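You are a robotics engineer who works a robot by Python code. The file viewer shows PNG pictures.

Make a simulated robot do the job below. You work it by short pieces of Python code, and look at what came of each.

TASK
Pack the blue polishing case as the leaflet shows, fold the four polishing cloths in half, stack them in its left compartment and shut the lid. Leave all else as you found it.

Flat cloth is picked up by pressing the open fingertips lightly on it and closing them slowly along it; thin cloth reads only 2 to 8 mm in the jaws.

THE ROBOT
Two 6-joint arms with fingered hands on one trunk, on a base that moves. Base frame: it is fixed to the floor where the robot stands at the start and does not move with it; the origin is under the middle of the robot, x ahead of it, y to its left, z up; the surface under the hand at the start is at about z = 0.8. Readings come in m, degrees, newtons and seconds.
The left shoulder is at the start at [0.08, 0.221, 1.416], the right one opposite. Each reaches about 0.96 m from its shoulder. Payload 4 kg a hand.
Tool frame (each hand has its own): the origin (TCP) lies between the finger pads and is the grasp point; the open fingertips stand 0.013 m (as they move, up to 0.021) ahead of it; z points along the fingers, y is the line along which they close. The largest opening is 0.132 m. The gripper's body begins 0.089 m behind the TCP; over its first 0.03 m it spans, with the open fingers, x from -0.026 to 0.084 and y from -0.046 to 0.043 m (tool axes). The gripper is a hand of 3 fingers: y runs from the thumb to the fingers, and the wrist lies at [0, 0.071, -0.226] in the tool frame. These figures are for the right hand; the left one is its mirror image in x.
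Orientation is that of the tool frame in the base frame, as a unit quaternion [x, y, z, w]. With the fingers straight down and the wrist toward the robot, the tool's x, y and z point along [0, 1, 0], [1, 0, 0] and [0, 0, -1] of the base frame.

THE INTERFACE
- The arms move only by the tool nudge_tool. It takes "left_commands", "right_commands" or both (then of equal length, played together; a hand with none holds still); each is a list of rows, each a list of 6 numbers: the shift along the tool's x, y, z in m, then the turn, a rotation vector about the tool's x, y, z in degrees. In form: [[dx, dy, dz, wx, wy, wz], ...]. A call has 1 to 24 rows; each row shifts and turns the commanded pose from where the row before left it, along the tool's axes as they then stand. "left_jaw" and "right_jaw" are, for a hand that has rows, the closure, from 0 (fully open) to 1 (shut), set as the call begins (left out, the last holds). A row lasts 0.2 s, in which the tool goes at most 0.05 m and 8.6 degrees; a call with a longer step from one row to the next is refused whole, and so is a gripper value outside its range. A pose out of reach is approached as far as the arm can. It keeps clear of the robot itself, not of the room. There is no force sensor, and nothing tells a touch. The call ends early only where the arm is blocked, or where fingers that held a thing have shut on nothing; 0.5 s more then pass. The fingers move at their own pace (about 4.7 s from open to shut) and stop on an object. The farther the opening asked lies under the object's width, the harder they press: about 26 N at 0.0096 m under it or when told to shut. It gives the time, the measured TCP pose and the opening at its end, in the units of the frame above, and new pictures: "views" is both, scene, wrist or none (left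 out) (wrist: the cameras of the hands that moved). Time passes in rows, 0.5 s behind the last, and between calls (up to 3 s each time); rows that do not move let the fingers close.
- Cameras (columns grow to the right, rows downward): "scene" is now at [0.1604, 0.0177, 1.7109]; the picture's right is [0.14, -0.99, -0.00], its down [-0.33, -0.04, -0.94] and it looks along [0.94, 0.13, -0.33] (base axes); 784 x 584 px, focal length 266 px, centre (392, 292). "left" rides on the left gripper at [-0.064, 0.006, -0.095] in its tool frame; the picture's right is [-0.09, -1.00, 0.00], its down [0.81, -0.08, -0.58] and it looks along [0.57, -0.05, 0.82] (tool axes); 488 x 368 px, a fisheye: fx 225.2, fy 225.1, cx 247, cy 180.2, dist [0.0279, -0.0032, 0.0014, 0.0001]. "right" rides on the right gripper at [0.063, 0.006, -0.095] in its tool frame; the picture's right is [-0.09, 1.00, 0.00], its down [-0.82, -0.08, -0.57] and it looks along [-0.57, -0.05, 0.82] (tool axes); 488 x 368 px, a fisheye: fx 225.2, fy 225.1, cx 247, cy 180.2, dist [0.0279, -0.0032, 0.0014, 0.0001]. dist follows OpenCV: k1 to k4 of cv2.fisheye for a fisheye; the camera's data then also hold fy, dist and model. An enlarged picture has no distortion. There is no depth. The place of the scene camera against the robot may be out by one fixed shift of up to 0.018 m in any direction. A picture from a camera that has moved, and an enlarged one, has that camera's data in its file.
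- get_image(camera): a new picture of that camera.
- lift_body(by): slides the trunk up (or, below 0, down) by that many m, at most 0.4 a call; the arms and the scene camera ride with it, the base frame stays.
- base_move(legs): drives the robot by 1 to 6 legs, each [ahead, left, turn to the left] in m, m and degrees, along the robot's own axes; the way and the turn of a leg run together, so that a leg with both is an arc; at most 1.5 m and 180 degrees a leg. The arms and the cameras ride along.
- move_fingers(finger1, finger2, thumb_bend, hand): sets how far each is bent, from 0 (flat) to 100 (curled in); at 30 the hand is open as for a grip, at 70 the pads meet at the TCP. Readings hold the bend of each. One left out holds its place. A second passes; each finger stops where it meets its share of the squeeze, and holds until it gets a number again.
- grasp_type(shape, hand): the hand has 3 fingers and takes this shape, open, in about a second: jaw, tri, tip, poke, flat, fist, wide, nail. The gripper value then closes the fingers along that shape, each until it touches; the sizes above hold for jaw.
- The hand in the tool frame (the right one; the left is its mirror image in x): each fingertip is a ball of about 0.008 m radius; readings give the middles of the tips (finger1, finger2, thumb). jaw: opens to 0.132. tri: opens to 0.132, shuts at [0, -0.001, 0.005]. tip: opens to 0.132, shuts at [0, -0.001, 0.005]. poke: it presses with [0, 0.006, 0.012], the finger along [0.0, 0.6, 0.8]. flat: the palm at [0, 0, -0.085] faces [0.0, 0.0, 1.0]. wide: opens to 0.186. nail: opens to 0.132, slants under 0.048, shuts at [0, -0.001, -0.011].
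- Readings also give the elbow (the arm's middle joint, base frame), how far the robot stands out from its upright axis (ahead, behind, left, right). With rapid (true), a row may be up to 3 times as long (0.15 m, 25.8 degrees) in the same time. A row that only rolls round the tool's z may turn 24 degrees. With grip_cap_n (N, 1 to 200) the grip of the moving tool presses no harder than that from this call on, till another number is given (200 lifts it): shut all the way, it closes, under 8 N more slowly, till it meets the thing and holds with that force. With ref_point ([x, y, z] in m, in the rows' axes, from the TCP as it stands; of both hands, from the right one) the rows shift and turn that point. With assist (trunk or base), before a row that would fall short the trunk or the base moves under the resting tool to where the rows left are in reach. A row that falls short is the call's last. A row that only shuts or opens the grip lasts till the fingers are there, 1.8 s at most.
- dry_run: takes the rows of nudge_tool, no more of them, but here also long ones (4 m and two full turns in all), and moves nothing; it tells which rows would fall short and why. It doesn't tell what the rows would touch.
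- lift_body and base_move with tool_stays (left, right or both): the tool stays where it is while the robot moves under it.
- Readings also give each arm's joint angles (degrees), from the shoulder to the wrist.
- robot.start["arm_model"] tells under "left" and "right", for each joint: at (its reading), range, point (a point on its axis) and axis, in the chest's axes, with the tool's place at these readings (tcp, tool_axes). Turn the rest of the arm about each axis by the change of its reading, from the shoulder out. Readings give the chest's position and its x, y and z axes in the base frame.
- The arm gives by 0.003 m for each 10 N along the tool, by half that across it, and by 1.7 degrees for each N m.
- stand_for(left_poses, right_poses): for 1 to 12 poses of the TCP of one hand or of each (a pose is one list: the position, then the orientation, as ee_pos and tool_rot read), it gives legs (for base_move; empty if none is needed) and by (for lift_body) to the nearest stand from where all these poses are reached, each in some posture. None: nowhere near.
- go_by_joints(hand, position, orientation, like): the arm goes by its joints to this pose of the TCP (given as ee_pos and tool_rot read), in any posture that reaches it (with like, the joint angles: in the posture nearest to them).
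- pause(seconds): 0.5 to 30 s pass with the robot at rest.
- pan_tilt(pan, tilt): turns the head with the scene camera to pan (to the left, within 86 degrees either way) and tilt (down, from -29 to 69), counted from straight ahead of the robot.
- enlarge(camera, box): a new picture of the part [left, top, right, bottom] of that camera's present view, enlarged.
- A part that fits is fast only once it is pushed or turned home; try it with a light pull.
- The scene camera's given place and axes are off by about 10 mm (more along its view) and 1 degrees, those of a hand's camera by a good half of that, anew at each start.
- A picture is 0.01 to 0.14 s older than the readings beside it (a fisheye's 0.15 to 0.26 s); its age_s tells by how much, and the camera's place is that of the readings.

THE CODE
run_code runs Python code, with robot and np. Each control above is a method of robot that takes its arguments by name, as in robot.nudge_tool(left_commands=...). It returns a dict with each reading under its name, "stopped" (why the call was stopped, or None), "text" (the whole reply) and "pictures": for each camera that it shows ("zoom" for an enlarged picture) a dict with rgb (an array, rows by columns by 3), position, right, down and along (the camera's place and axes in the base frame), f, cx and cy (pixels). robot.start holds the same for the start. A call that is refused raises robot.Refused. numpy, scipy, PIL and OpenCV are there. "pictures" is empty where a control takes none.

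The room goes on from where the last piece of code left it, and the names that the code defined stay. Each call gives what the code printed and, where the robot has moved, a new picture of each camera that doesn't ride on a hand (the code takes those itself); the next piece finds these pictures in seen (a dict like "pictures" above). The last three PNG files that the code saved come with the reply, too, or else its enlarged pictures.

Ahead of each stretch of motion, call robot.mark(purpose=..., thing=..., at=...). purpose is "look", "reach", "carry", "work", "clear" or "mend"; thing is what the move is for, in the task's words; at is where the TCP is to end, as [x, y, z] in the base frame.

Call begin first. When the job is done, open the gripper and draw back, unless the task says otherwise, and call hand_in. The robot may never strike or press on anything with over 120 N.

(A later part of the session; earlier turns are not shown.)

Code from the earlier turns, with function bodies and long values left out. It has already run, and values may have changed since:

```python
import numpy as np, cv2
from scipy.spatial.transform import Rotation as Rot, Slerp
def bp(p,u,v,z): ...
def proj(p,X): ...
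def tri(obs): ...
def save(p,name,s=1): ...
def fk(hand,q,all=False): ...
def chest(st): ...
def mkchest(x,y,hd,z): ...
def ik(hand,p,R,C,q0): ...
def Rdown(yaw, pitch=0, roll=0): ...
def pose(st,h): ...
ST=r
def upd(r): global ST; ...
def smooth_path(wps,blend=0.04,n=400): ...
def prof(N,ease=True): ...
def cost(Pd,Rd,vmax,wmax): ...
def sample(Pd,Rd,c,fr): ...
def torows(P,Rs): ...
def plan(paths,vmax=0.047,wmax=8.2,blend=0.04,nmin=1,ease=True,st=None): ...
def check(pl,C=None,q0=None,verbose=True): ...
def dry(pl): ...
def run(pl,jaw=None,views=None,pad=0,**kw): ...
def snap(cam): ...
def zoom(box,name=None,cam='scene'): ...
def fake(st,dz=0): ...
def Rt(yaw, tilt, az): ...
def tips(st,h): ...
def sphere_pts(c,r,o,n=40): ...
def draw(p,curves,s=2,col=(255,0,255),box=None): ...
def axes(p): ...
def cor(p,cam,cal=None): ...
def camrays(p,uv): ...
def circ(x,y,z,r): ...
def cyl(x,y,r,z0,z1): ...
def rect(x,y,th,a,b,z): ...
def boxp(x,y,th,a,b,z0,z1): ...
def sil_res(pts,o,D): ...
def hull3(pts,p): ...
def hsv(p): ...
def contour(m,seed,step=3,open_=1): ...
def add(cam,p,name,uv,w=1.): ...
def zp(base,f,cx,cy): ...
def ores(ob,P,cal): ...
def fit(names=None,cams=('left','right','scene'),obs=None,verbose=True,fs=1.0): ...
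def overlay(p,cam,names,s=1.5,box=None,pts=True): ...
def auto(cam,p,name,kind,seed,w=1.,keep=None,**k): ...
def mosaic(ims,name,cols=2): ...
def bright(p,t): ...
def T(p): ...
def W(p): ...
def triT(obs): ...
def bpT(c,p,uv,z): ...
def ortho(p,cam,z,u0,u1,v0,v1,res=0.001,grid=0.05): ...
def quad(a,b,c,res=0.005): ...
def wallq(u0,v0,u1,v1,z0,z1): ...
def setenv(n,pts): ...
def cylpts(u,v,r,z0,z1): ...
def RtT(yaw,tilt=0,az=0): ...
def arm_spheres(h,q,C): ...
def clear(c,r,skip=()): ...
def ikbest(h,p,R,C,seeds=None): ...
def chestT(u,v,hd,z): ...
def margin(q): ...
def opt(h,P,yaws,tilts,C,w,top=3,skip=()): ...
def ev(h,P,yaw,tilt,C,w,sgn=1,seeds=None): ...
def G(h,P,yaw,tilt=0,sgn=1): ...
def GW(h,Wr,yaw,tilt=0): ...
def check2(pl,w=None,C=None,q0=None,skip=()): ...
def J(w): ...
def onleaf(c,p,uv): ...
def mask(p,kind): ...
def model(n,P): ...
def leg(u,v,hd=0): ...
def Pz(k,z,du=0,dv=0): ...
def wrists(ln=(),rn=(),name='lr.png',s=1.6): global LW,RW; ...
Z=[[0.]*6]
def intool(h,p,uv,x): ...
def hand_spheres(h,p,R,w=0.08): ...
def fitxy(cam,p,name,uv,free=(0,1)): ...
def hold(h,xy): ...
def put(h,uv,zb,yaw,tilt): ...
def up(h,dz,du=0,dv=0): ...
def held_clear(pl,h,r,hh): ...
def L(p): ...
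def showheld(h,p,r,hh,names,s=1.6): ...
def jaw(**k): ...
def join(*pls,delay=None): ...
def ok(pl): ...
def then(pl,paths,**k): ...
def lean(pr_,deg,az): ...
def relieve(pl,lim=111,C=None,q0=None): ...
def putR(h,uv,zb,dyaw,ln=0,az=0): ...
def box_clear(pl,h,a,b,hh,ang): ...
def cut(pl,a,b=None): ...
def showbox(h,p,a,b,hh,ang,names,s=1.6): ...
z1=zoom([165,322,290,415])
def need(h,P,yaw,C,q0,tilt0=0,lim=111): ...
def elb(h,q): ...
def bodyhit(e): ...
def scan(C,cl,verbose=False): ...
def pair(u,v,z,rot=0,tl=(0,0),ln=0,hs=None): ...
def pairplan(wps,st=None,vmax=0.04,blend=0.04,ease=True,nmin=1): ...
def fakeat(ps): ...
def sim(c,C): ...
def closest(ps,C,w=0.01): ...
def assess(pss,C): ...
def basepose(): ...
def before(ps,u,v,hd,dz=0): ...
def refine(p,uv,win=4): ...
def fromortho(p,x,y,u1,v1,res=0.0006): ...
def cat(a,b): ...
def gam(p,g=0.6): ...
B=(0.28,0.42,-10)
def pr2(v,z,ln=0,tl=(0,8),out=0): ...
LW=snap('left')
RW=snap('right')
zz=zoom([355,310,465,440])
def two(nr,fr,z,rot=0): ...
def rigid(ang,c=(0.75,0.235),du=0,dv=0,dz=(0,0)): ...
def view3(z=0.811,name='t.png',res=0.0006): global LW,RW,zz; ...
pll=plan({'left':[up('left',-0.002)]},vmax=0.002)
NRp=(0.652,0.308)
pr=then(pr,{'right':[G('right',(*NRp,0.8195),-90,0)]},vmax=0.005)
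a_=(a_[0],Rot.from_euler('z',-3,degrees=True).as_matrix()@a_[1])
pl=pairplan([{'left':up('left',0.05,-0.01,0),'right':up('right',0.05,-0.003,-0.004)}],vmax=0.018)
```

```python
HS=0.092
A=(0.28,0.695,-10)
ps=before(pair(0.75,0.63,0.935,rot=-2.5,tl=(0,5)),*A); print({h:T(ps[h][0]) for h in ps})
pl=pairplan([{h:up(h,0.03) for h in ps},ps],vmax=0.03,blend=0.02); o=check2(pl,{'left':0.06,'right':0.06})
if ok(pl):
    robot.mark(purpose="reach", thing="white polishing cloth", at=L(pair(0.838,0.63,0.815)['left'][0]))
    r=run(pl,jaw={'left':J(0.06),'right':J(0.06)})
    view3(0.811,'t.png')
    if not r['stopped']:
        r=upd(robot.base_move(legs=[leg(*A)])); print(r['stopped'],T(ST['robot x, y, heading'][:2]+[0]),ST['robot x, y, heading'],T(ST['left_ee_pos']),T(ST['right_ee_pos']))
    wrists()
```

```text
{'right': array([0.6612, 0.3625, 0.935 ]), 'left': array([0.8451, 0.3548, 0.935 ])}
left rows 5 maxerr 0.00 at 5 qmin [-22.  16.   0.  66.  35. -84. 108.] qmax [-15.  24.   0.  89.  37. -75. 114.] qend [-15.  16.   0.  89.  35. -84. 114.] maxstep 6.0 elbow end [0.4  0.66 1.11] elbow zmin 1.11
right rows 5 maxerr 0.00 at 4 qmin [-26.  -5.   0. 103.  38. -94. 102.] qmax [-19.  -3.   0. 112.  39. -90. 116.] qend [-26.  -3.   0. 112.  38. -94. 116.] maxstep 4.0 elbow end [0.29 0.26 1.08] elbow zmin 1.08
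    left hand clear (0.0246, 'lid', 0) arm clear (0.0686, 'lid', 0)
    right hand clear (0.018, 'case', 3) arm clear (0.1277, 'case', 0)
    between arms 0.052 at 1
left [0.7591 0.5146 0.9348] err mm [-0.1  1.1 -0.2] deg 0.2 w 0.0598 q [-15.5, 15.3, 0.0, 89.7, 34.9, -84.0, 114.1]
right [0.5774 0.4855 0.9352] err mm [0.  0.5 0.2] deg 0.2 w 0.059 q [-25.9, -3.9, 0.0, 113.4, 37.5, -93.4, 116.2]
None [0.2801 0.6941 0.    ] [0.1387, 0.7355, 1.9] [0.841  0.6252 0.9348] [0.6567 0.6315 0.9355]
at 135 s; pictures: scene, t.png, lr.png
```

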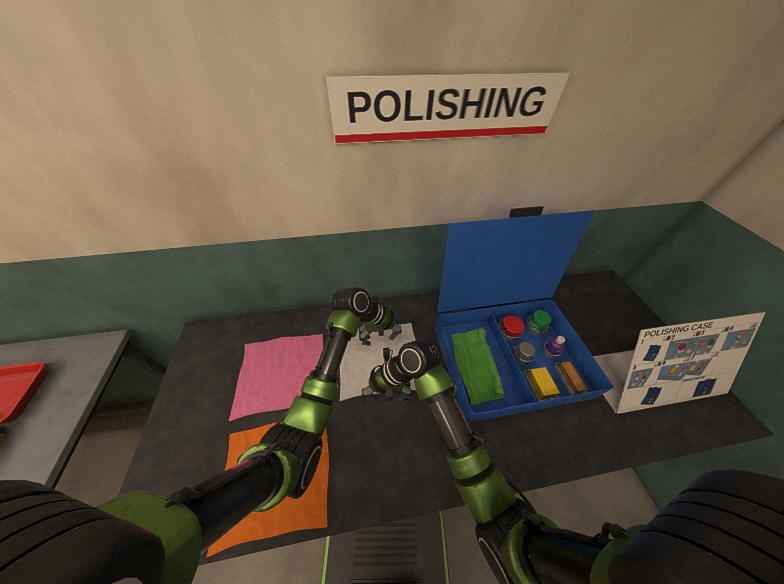

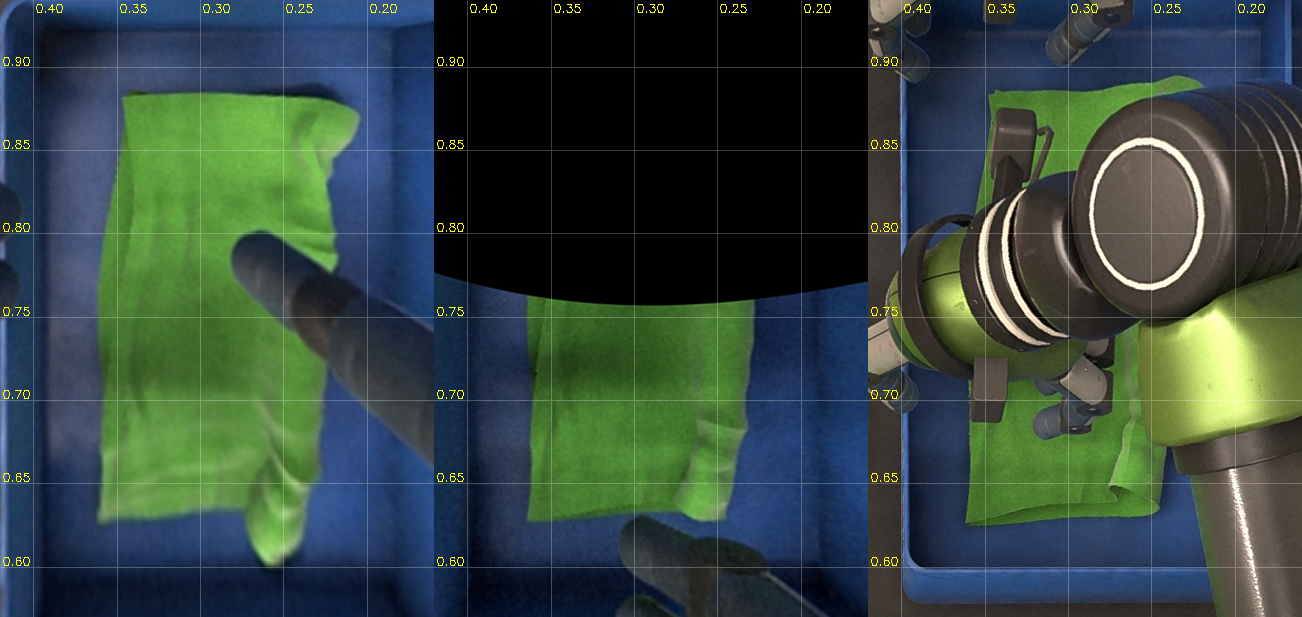

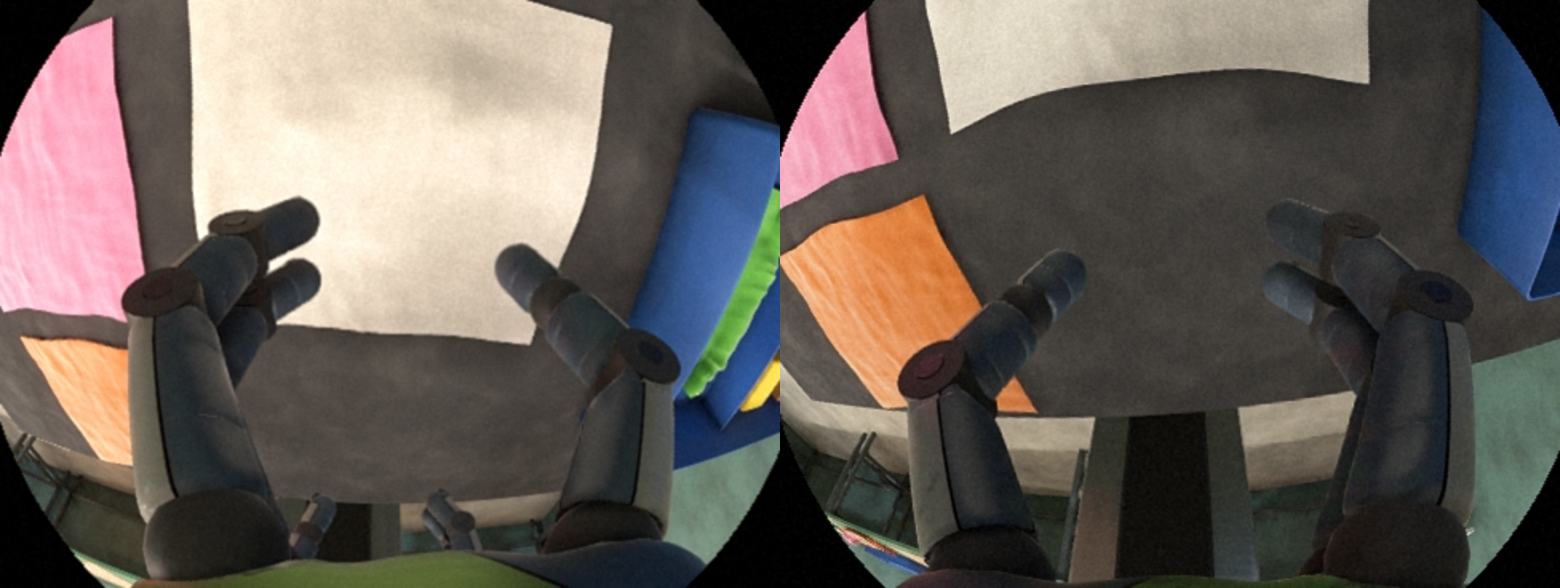

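```python
zoom([435,310,535,420],'t2.png')
def clothviews(u,v,name='t.png'):
    global LW,RW,zz
    LW=snap('left');RW=snap('right'); sc=snap('scene'); b_=(u-0.17,u+0.17,v-0.18,v+0.18)
    uv=proj(cor(sc,'scene'),np.array([W((a,c,0.8045)) for a in b_[:2] for c in b_[2:]])); lo=np.maximum(uv.min(0)-3,0); hi=np.minimum(uv.max(0)+3,[783,583])
    zz=zoom([*lo,*hi]); ims=[ortho(p,c,0.8045,*b_,0.0007) for p,c in((LW,'left'),(RW,'right'),(zz,'scene'))]
    mosaic(ims,name,3)
clothviews(0.838,0.63)
for nm,c,p,uv in(('FR','left',LW,(612/1.6,26/1.6)),('NR','left',LW,(529/1.6,344/1.6)),('NL','right',RW,((951-781)/1.6,135/1.6)),('NR','right',RW,((1369-781)/1.6,84/1.6))):
    print(nm,bpT(c,p,refine(p,uv),0.8045))
for nm,xy in dict(FL=(127,87),FR=(592,99),NL=(106,523),NR=(573,537)).items(): print(nm,bpT('scene',z1,fromortho(z1,*xy,1.02,0.84),0.8045))
```

```text
FR [0.9635 0.486  0.8045]
NR [0.6991 0.4988 0.8045]
NL [0.7086 0.7823 0.8045]
NR [0.7017 0.5023 0.8045]
FL [0.9693 0.7658 0.8045]
FR [0.962  0.4861 0.8045]
NL [0.7065 0.7788 0.8045]
NR [0.6989 0.498  0.8045]
at 135 s; pictures: t2.png, t.png
```

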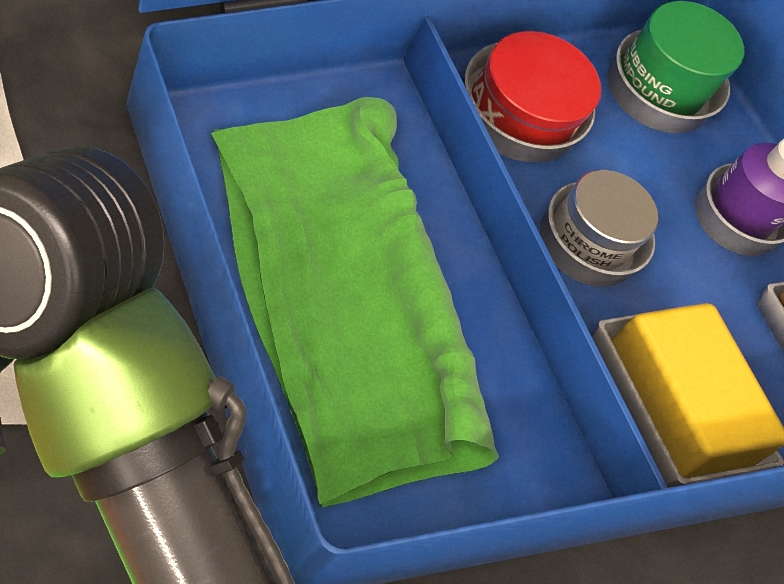

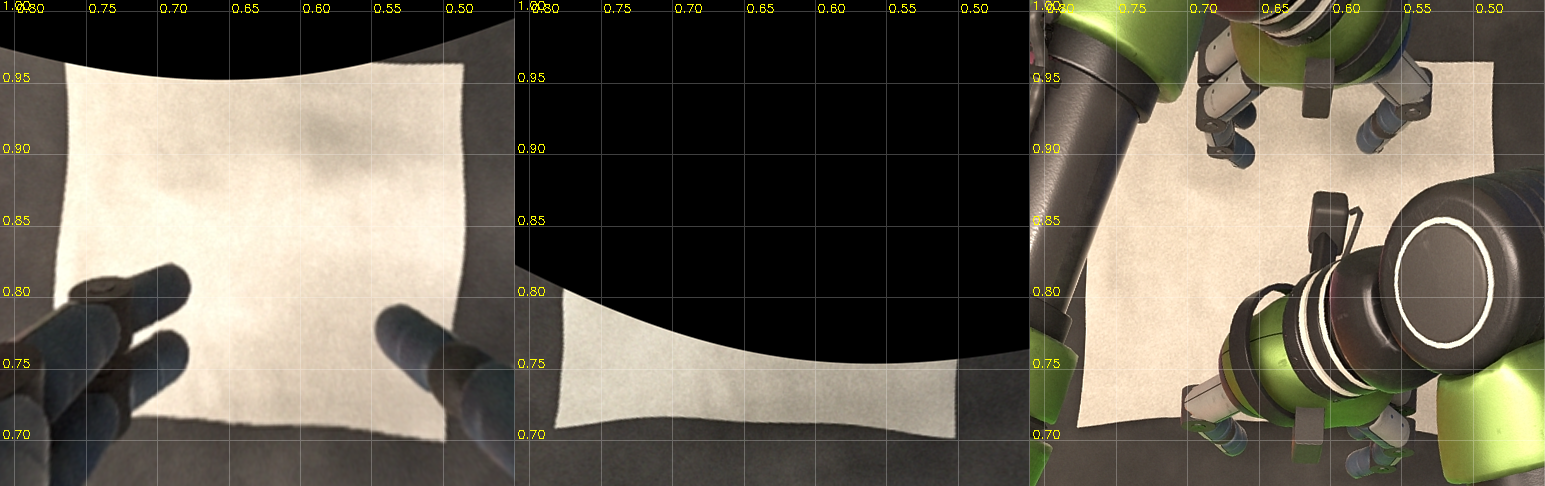

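```python
def pinchpose(nr,fr,z,rot):
    ps=two(nr,fr,z,rot); return {'right':lean(ps['right'],0.8,-90),'left':lean(ps['left'],0.8,90)}
def descend(nr,fr,rot,via=(),z=0.8128):
    pl=pairplan(list(via)+[pinchpose(nr,fr,0.85,rot),pinchpose(nr,fr,0.824,rot)],vmax=0.032,blend=0.02)
    pl=cat(pl,pairplan([pinchpose(nr,fr,z,rot)],st=fakeat(pinchpose(nr,fr,0.824,rot)),vmax=0.005))
    check2(pl); return pl
pl=descend((0.751,0.632),(0.935,0.630),-3)
if ok(pl):
    r=run(pl,pad=1); wrists()
```

```text
left rows 10 maxerr 0.04 at 10 qmin [-15.  16.   0.  12.  35. -84.  82.] qmax [-11.  48.   0.  88.  46. -57. 114.] qend [-11.  48.   0.  12.  46. -57.  82.] maxstep 14.0 elbow end [0.51 0.91 1.24] elbow zmin 1.11
right rows 10 maxerr 0.00 at 1 qmin [-26.  -3.   0.  76.  38. -93. 100.] qmax [-23.  10.   0. 113.  39. -77. 116.] qend [-23.  10.   0.  76.  39. -77. 100.] maxstep 8.0 elbow end [0.31 0.56 1.1 ] elbow zmin 1.08
    left hand clear (0.0969, 'walls', 5) arm clear (0.1253, 'walls', 5)
    right hand clear (0.1689, 'case', 5) arm clear (0.1533, 'case', 10)
    between arms 0.056 at 0
left [0.7948 0.7992 0.8146] err mm [ 1.4 -1.8  1.8] deg 0.3 w 0.0595 q [-10.6, 42.9, 0.0, 23.9, 43.8, -61.5, 87.4]
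right [0.6125 0.7662 0.8153] err mm [-0.1 -0.7  2.5] deg 0.5 w 0.0588 q [-22.8, 9.5, 0.0, 77.7, 38.8, -77.7, 100.5]
at 138 s; pictures: scene, lr.png
```

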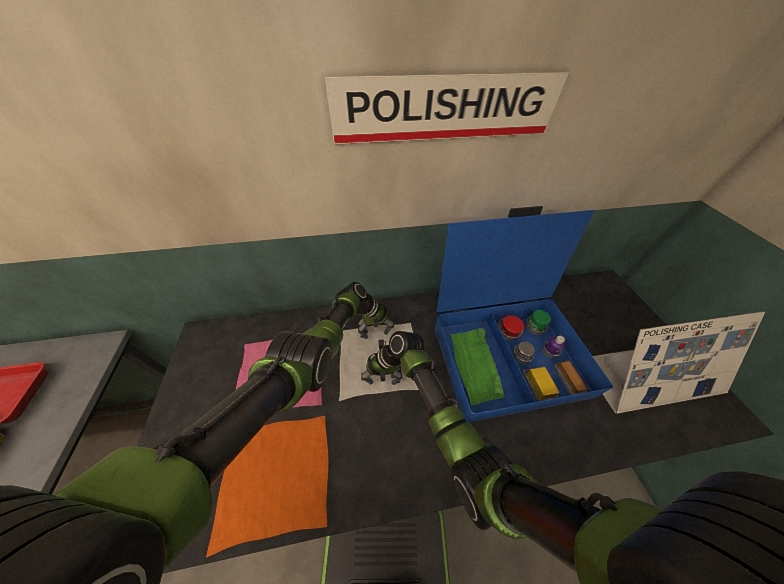

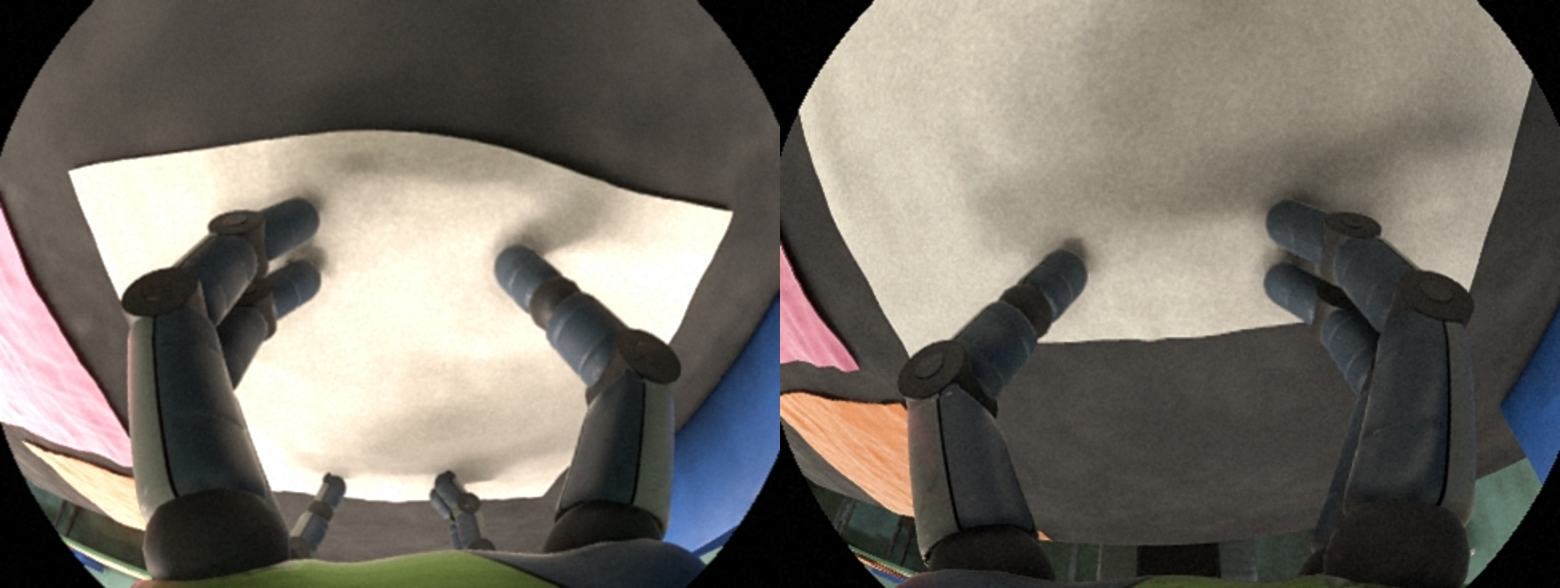

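```python
robot.mark(purpose="work", thing="white polishing cloth", at=ST['left_ee_pos'])
r=jaw(left=0.028,right=0.028,cap=7); wrists()
```

```text
left w 0.0343 [0.7957, 0.7979, 0.8137] [[-0.0122, 0.0207, 0.0038], [0.0124, 0.0206, 0.0044], [0.0005, -0.0234, 0.002]] None
right w 0.0343 [0.6131, 0.7648, 0.8141] [[0.0126, 0.0215, 0.0033], [-0.012, 0.0262, 0.0047], [-0.0008, -0.0224, 0.0019]] None
at 140 s; pictures: scene, lr.png
```

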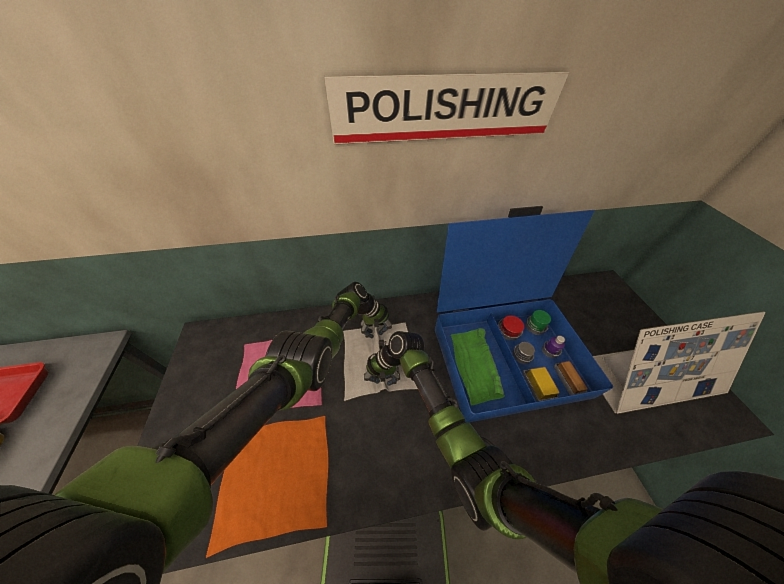

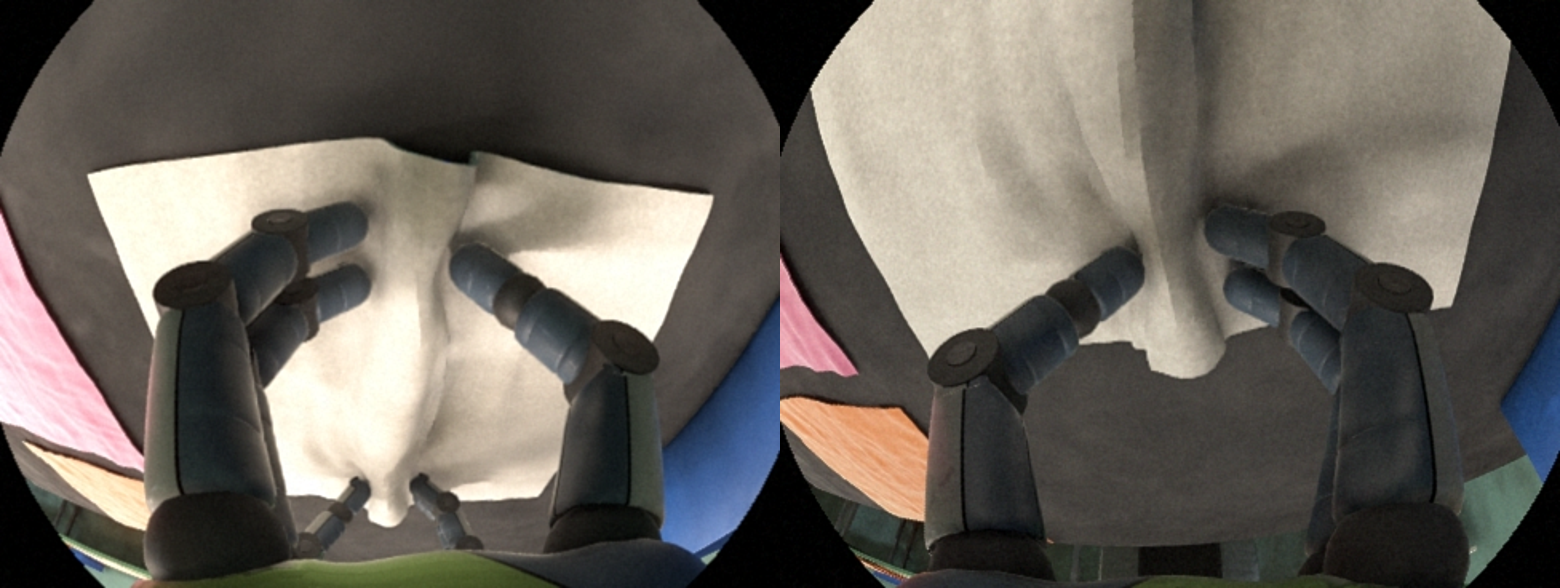

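```python
def shut():
    rows=[[0,0,-0.0005,0,0,0]]+Z*6
    r=upd(robot.nudge_tool(left_commands=rows,right_commands=rows,left_jaw=1.0,right_jaw=1.0,grip_cap_n=7.5))
    for h in('left','right'): print(h,r['stopped'],r[h+'_gripper_width'],T(r[h+'_ee_pos']),r[h+'_fingertips'])
    return r
r=shut(); clothviews(0.838,0.63); wrists()
```

```text
left None 0.0079 [0.936  0.6281 0.8133] [[-0.0124, 0.0079, 0.0032], [0.0124, 0.0078, 0.004], [-0.0003, -0.0077, 0.0008]]
right None 0.0082 [0.7511 0.6308 0.8137] [[0.0122, 0.0078, 0.0041], [-0.0121, 0.0089, 0.0043], [-0.0008, -0.0075, 0.0019]]
at 143 s; pictures: scene, t.png, lr.png
```

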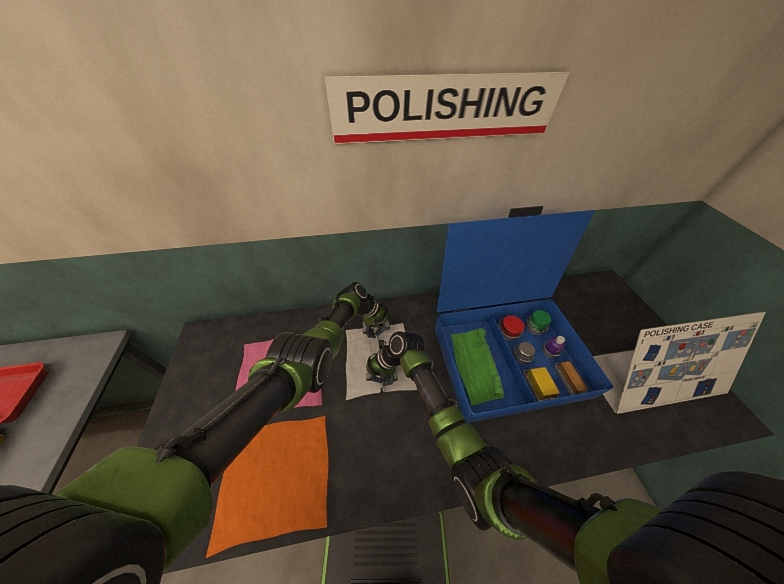

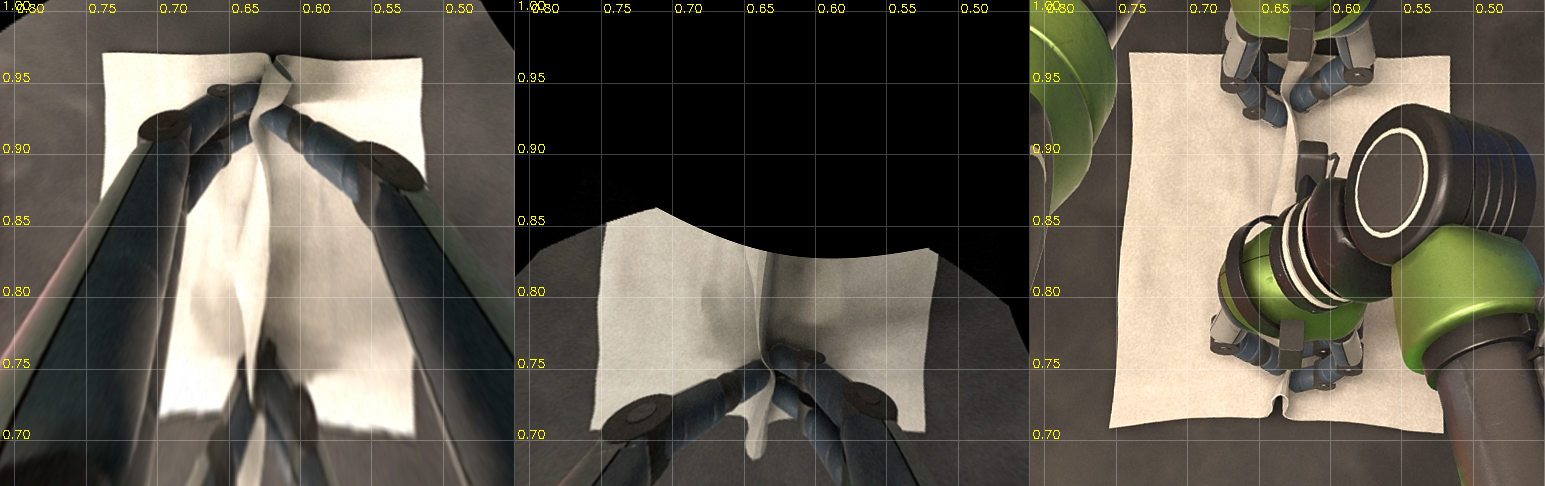

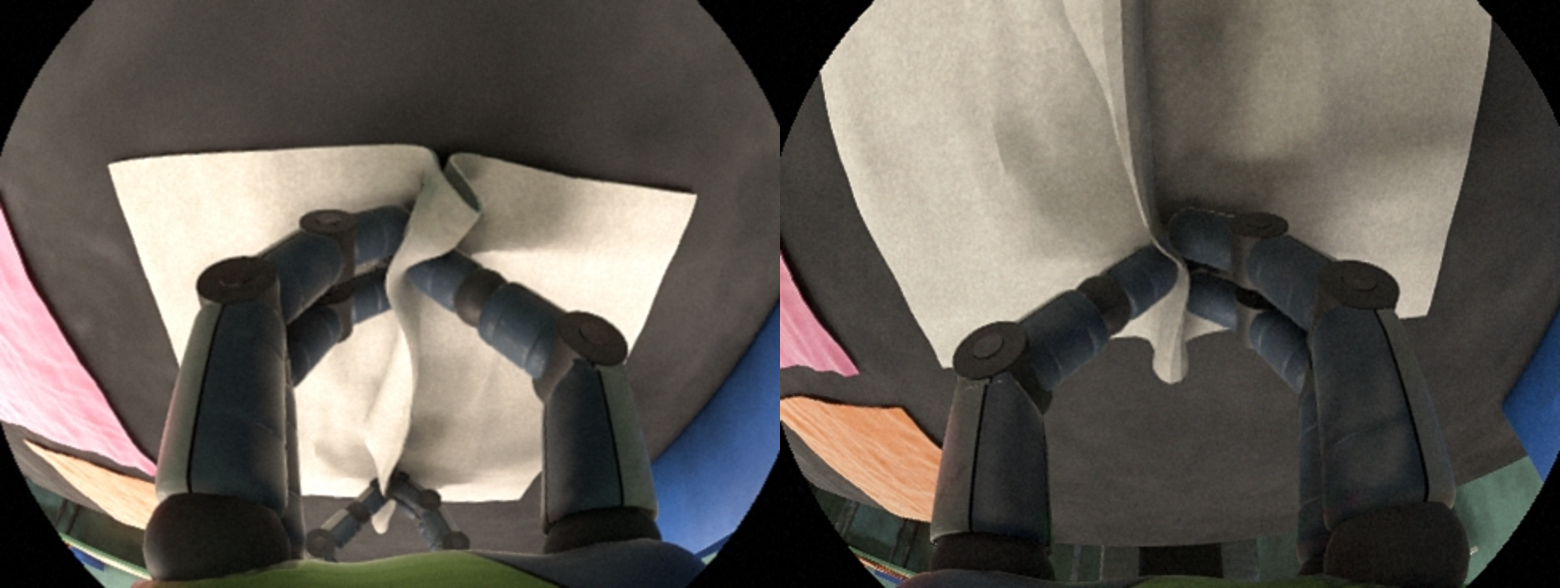

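```python
LAYU=0.752
def liftandgo(name,zc=0.95,vend=0.365,du1=0.0):
    global HS
    HS=np.linalg.norm(pose(ST,'left')[0]-pose(ST,'right')[0])/2
    ps=before(pair(LAYU,vend,zc,tl=(0,8)),*B); print({h:T(ps[h][0]) for h in ps})
    mid={h:(pose(ST,h)[0]+np.array([0,0,0.10])+0.12*(ps[h][0]-pose(ST,h)[0])*[1,1,0],pose(ST,h)[1]) for h in ps}
    pl=pairplan([mid,ps],vmax=0.024,blend=0.03); pl=relieve(pl); check2(pl,{'left':0.01,'right':0.01})
    if not ok(pl): return None
    robot.mark(purpose="work", thing=name+" (fold)", at=L(ps['left'][0]))
    return run(pl)
def goB(name):
    robot.mark(purpose="carry", thing=name, at=L(pair(LAYU,0.248,0.84)['left'][0]))
    r=upd(robot.base_move(legs=[leg(*B)])); print(r['stopped'],T(ST['robot x, y, heading'][:2]+[0]),ST['robot x, y, heading'],T(ST['left_ee_pos']),T(ST['right_ee_pos']),r['left_gripper_width'],r['right_gripper_width']); return r
r=liftandgo("white polishing cloth")
if r and not r['stopped'] and min(r['left_gripper_width'],r['right_gripper_width'])>0.0015:
    wrists(name='lr0.png'); r=goB("white polishing cloth")
wrists(); zoom([335,300,465,440],'t.png');
```

```text
{'right': array([0.6603, 0.6429, 0.95  ]), 'left': array([0.8452, 0.6449, 0.95  ])}
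left lean [0. 0. 0. 0. 0. 0. 0. 0. 0. 0.] max turn/row 2.4
right lean [0. 0. 0. 0. 0. 0. 0. 0. 0. 0.] max turn/row 1.0
left rows 9 maxerr 0.03 at 0 qmin [-14.  13.   0.  12.  33. -84.  83.] qmax [-11.  48.   0.  94.  46. -57. 115.] qend [-14.  13.   0.  94.  33. -84. 115.] maxstep 17.0 elbow end [0.33 0.93 1.1 ] elbow zmin 1.10
right rows 9 maxerr 0.00 at 8 qmin [-27.  -1.   0.  76.  37. -96. 101.] qmax [-23.  10.   0. 113.  39. -77. 117.] qend [-27.  -1.   0. 113.  38. -96. 117.] maxstep 5.0 elbow end [0.25 0.53 1.08] elbow zmin 1.08
    left hand clear (0.096, 'walls', 0) arm clear (0.1247, 'walls', 0)
    right hand clear (0.1715, 'case', 0) arm clear (0.1522, 'case', 0)
    between arms 0.050 at 9
left [0.701  0.7984 0.9502] err mm [-1.5  0.4  0.2] deg 0.2 w 0.0062 q [-13.8, 12.6, 0.0, 95.8, 33.3, -84.2, 114.7]
right [0.522  0.7599 0.9494] err mm [ 0.5  0.1 -0.6] deg 0.2 w 0.007 q [-27.6, -1.7, 0.0, 113.5, 37.9, -96.1, 116.8]
None [0.2747 0.4201 0.    ] [0.1871, 0.4658, 1.1] [0.8435 0.3676 0.9506] [0.6599 0.3662 0.9499] 0.0062 0.007
at 148 s; pictures: scene, lr0.png, lr.png, t.png
```

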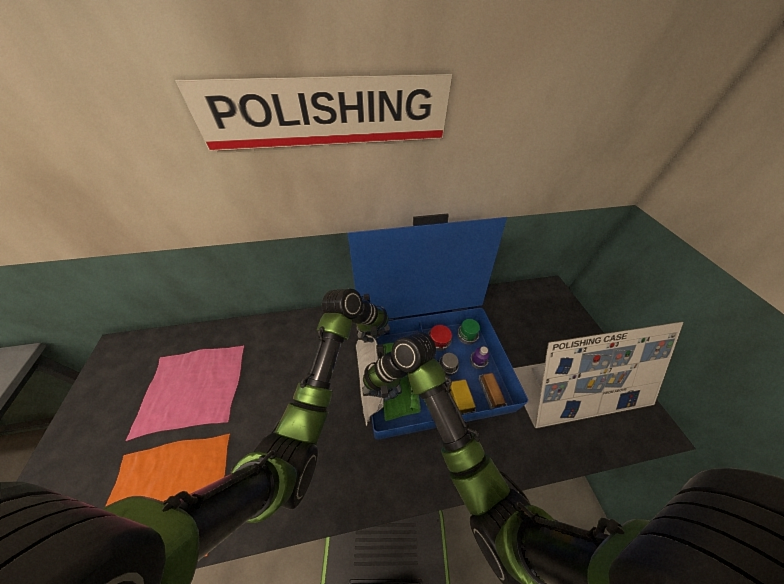

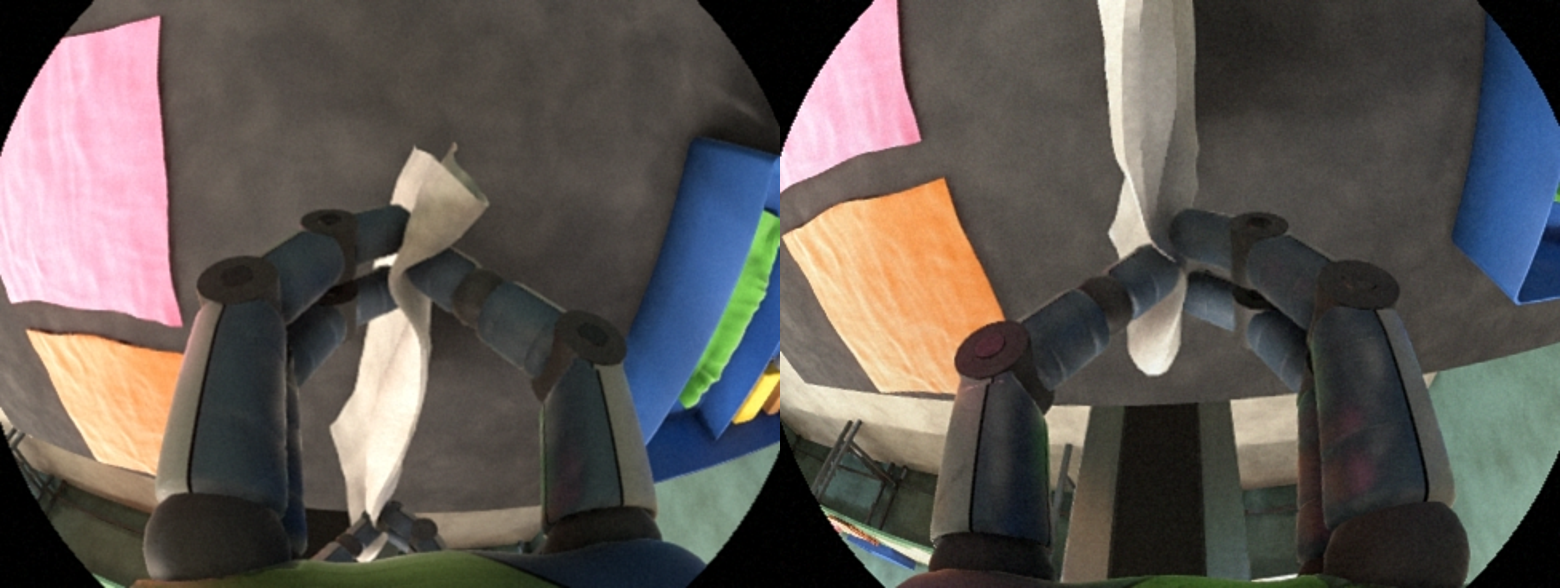

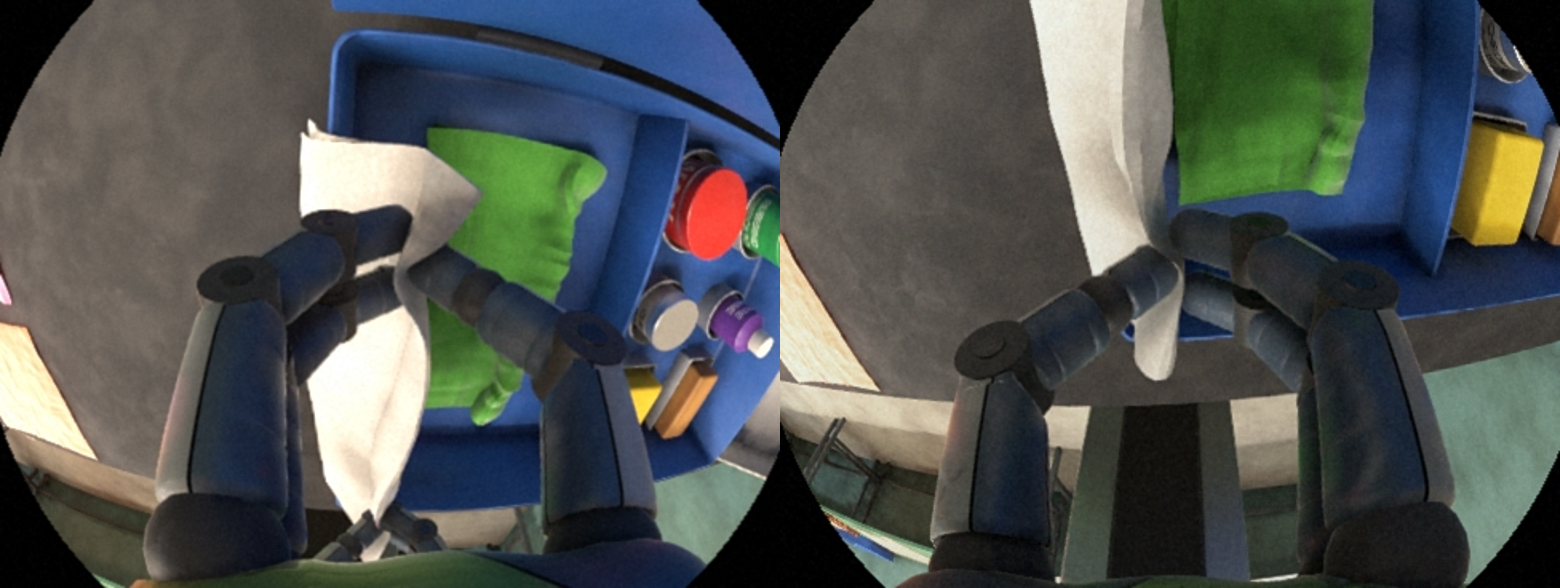

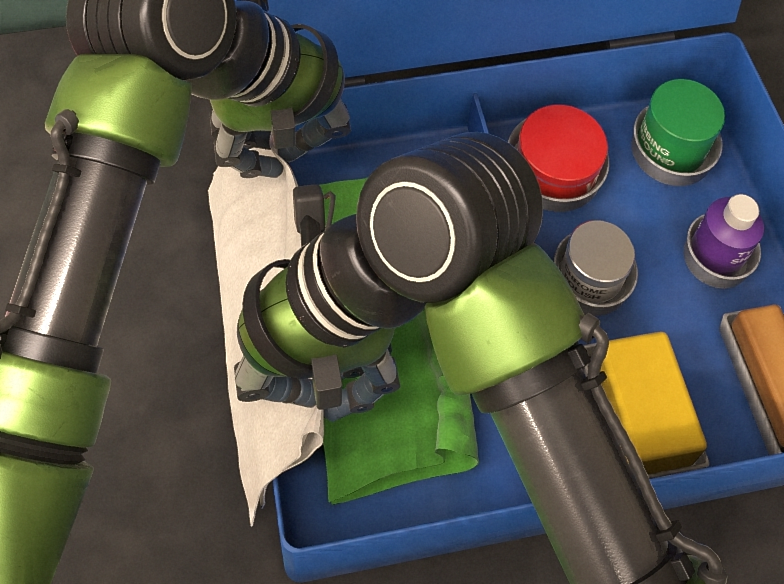

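```python
def lay(name,vend,zend,ln=12):
    pl=pairplan([pr2(0.33,0.912,4),pr2(0.295,0.878+(zend-0.836)*0.6,8),pr2(vend+0.016,zend+0.008,ln),pr2(vend,zend,ln)],vmax=0.02,blend=0.02); check2(pl,{'left':0.005,'right':0.005})
    print('open clear',[clear(*hand_spheres(h,pl[h][0][-1],pl[h][1][-1].as_matrix(),0.04)[:2]) for h in pl])
    if not ok(pl): return None
    robot.mark(purpose="carry", thing=name+" (lay in left compartment)", at=L(pl['left'][0][-1]))
    return run(pl)
r=lay("white polishing cloth",0.248,0.842)
view3(0.815); wrists()
```

```text
left rows 10 maxerr 0.00 at 1 qmin [-30.  13.   0.  54.  19. -84. 114.] qmax [-14.  29.   0.  95.  34. -61. 120.] qend [-30.  29.   0.  54.  19. -61. 120.] maxstep 6.0 elbow end [0.45 0.59 1.15] elbow zmin 1.10
right rows 10 maxerr 0.00 at 5 qmin [-27.  -6.   0.  95.  38. -98.  84.] qmax [ -1.  -1.   0. 113.  52. -94. 117.] qend [ -1.  -5.   0.  95.  52. -98.  84.] maxstep 4.0 elbow end [0.28 0.25 1.08] elbow zmin 1.08
    left hand clear (0.0126, 'case', 10) arm clear (0.0921, 'lid', 10)
    right hand clear (0.0128, 'case', 10) arm clear (0.093, 'case', 10)
    between arms 0.049 at 0
open clear [(0.0077, 'case'), (0.0078, 'case')]
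left [0.7794 0.406  0.8422] err mm [-0.1 -2.7  0.2] deg 0.2 w 0.0062 q [-30.1, 27.9, 0.0, 56.8, 19.0, -62.2, 121.0]
right [0.599  0.3704 0.842 ] err mm [ 0.9 -2.   0. ] deg 0.2 w 0.0067 q [-0.8, -5.2, 0.0, 95.8, 51.8, -97.6, 84.4]
at 151 s; pictures: scene, t.png, lr.png
```

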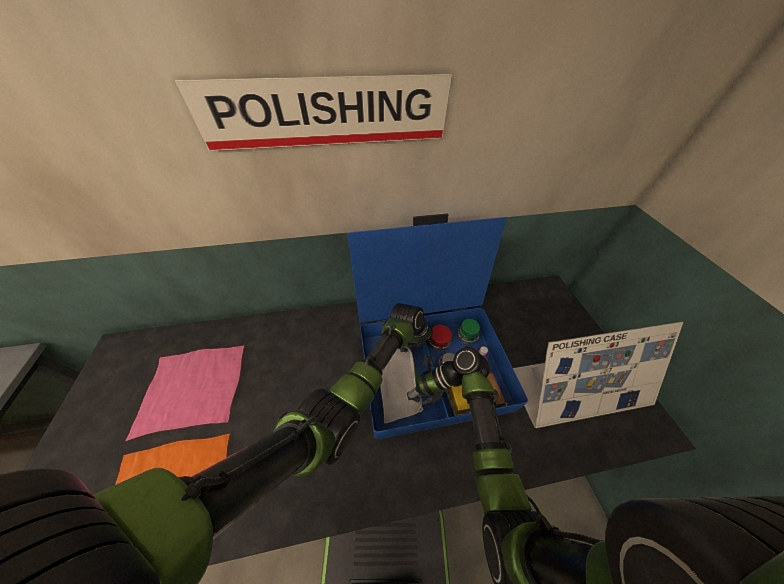

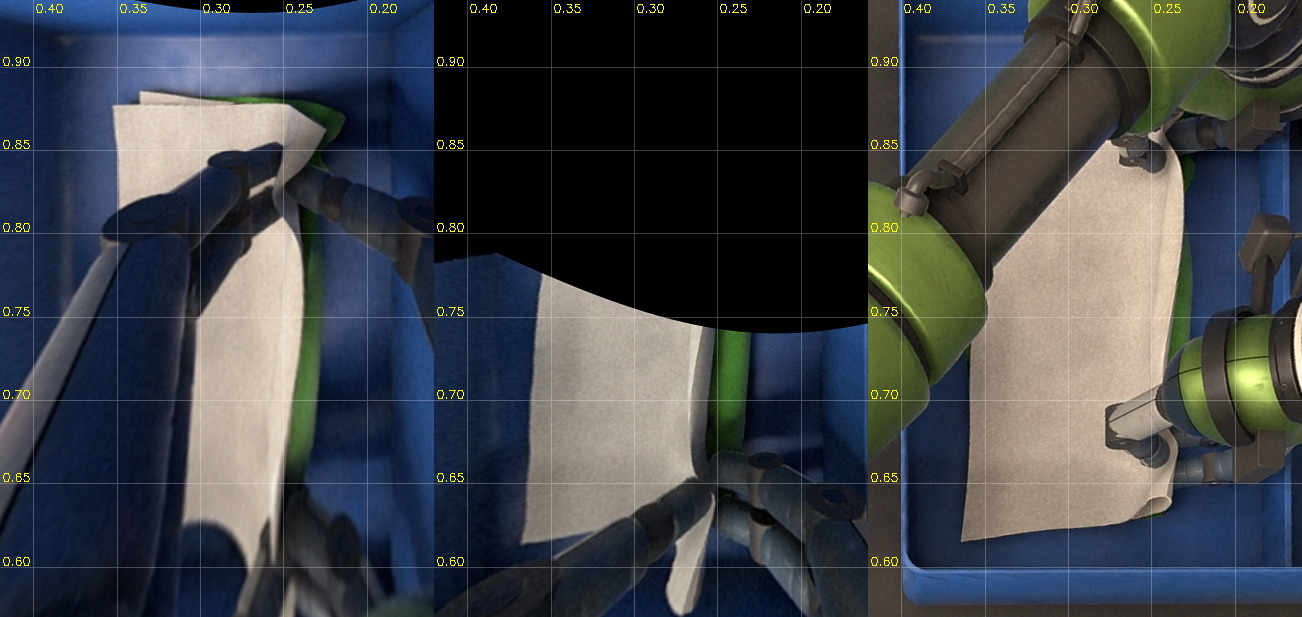

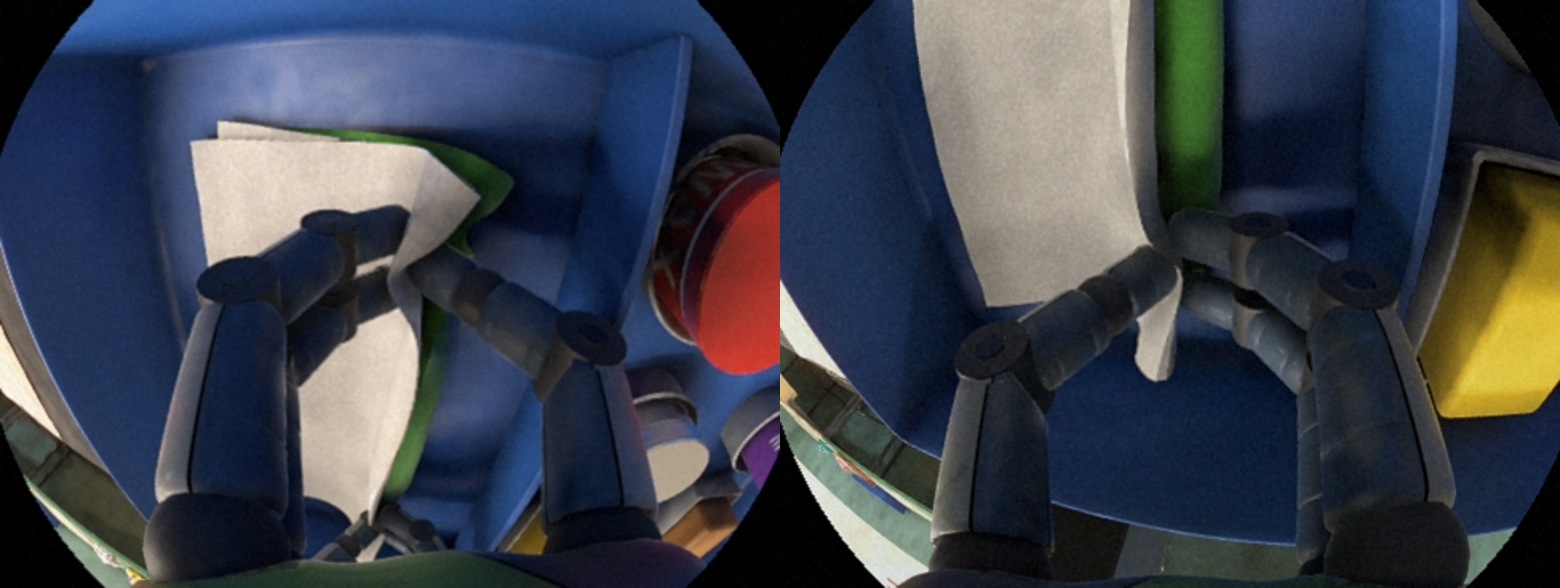

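```python
def release(name,w=0.026,dv=-0.010,dz=0.004):
    pl=pairplan([{h:up(h,dz,0,dv) for h in('left','right')}],vmax=0.003,ease=False)
    print([clear(*hand_spheres(h,pl[h][0][-1],pl[h][1][-1].as_matrix(),w)[:2]) for h in pl])
    robot.mark(purpose="clear", thing=name, at=L(pl['left'][0][-1]))
    return run(pl,jaw={'left':J(w),'right':J(w)},pad=2)
r=release("white polishing cloth",dv=-0.008,dz=0.005)
view3(0.815); wrists()
```

```text
[(0.0041, 'case'), (0.0045, 'case')]
left [0.7806 0.3988 0.8469] err mm [-0.4  0.6 -0.3] deg 0.0 w 0.0257 q [-30.7, 28.6, 0.0, 56.4, 18.7, -62.4, 121.7]
right [0.5999 0.3623 0.8463] err mm [-0.7 -0.3 -0.7] deg 0.1 w 0.0262 q [0.5, -5.2, 0.0, 96.5, 51.8, -99.1, 84.2]
at 153 s; pictures: scene, t.png, lr.png
```

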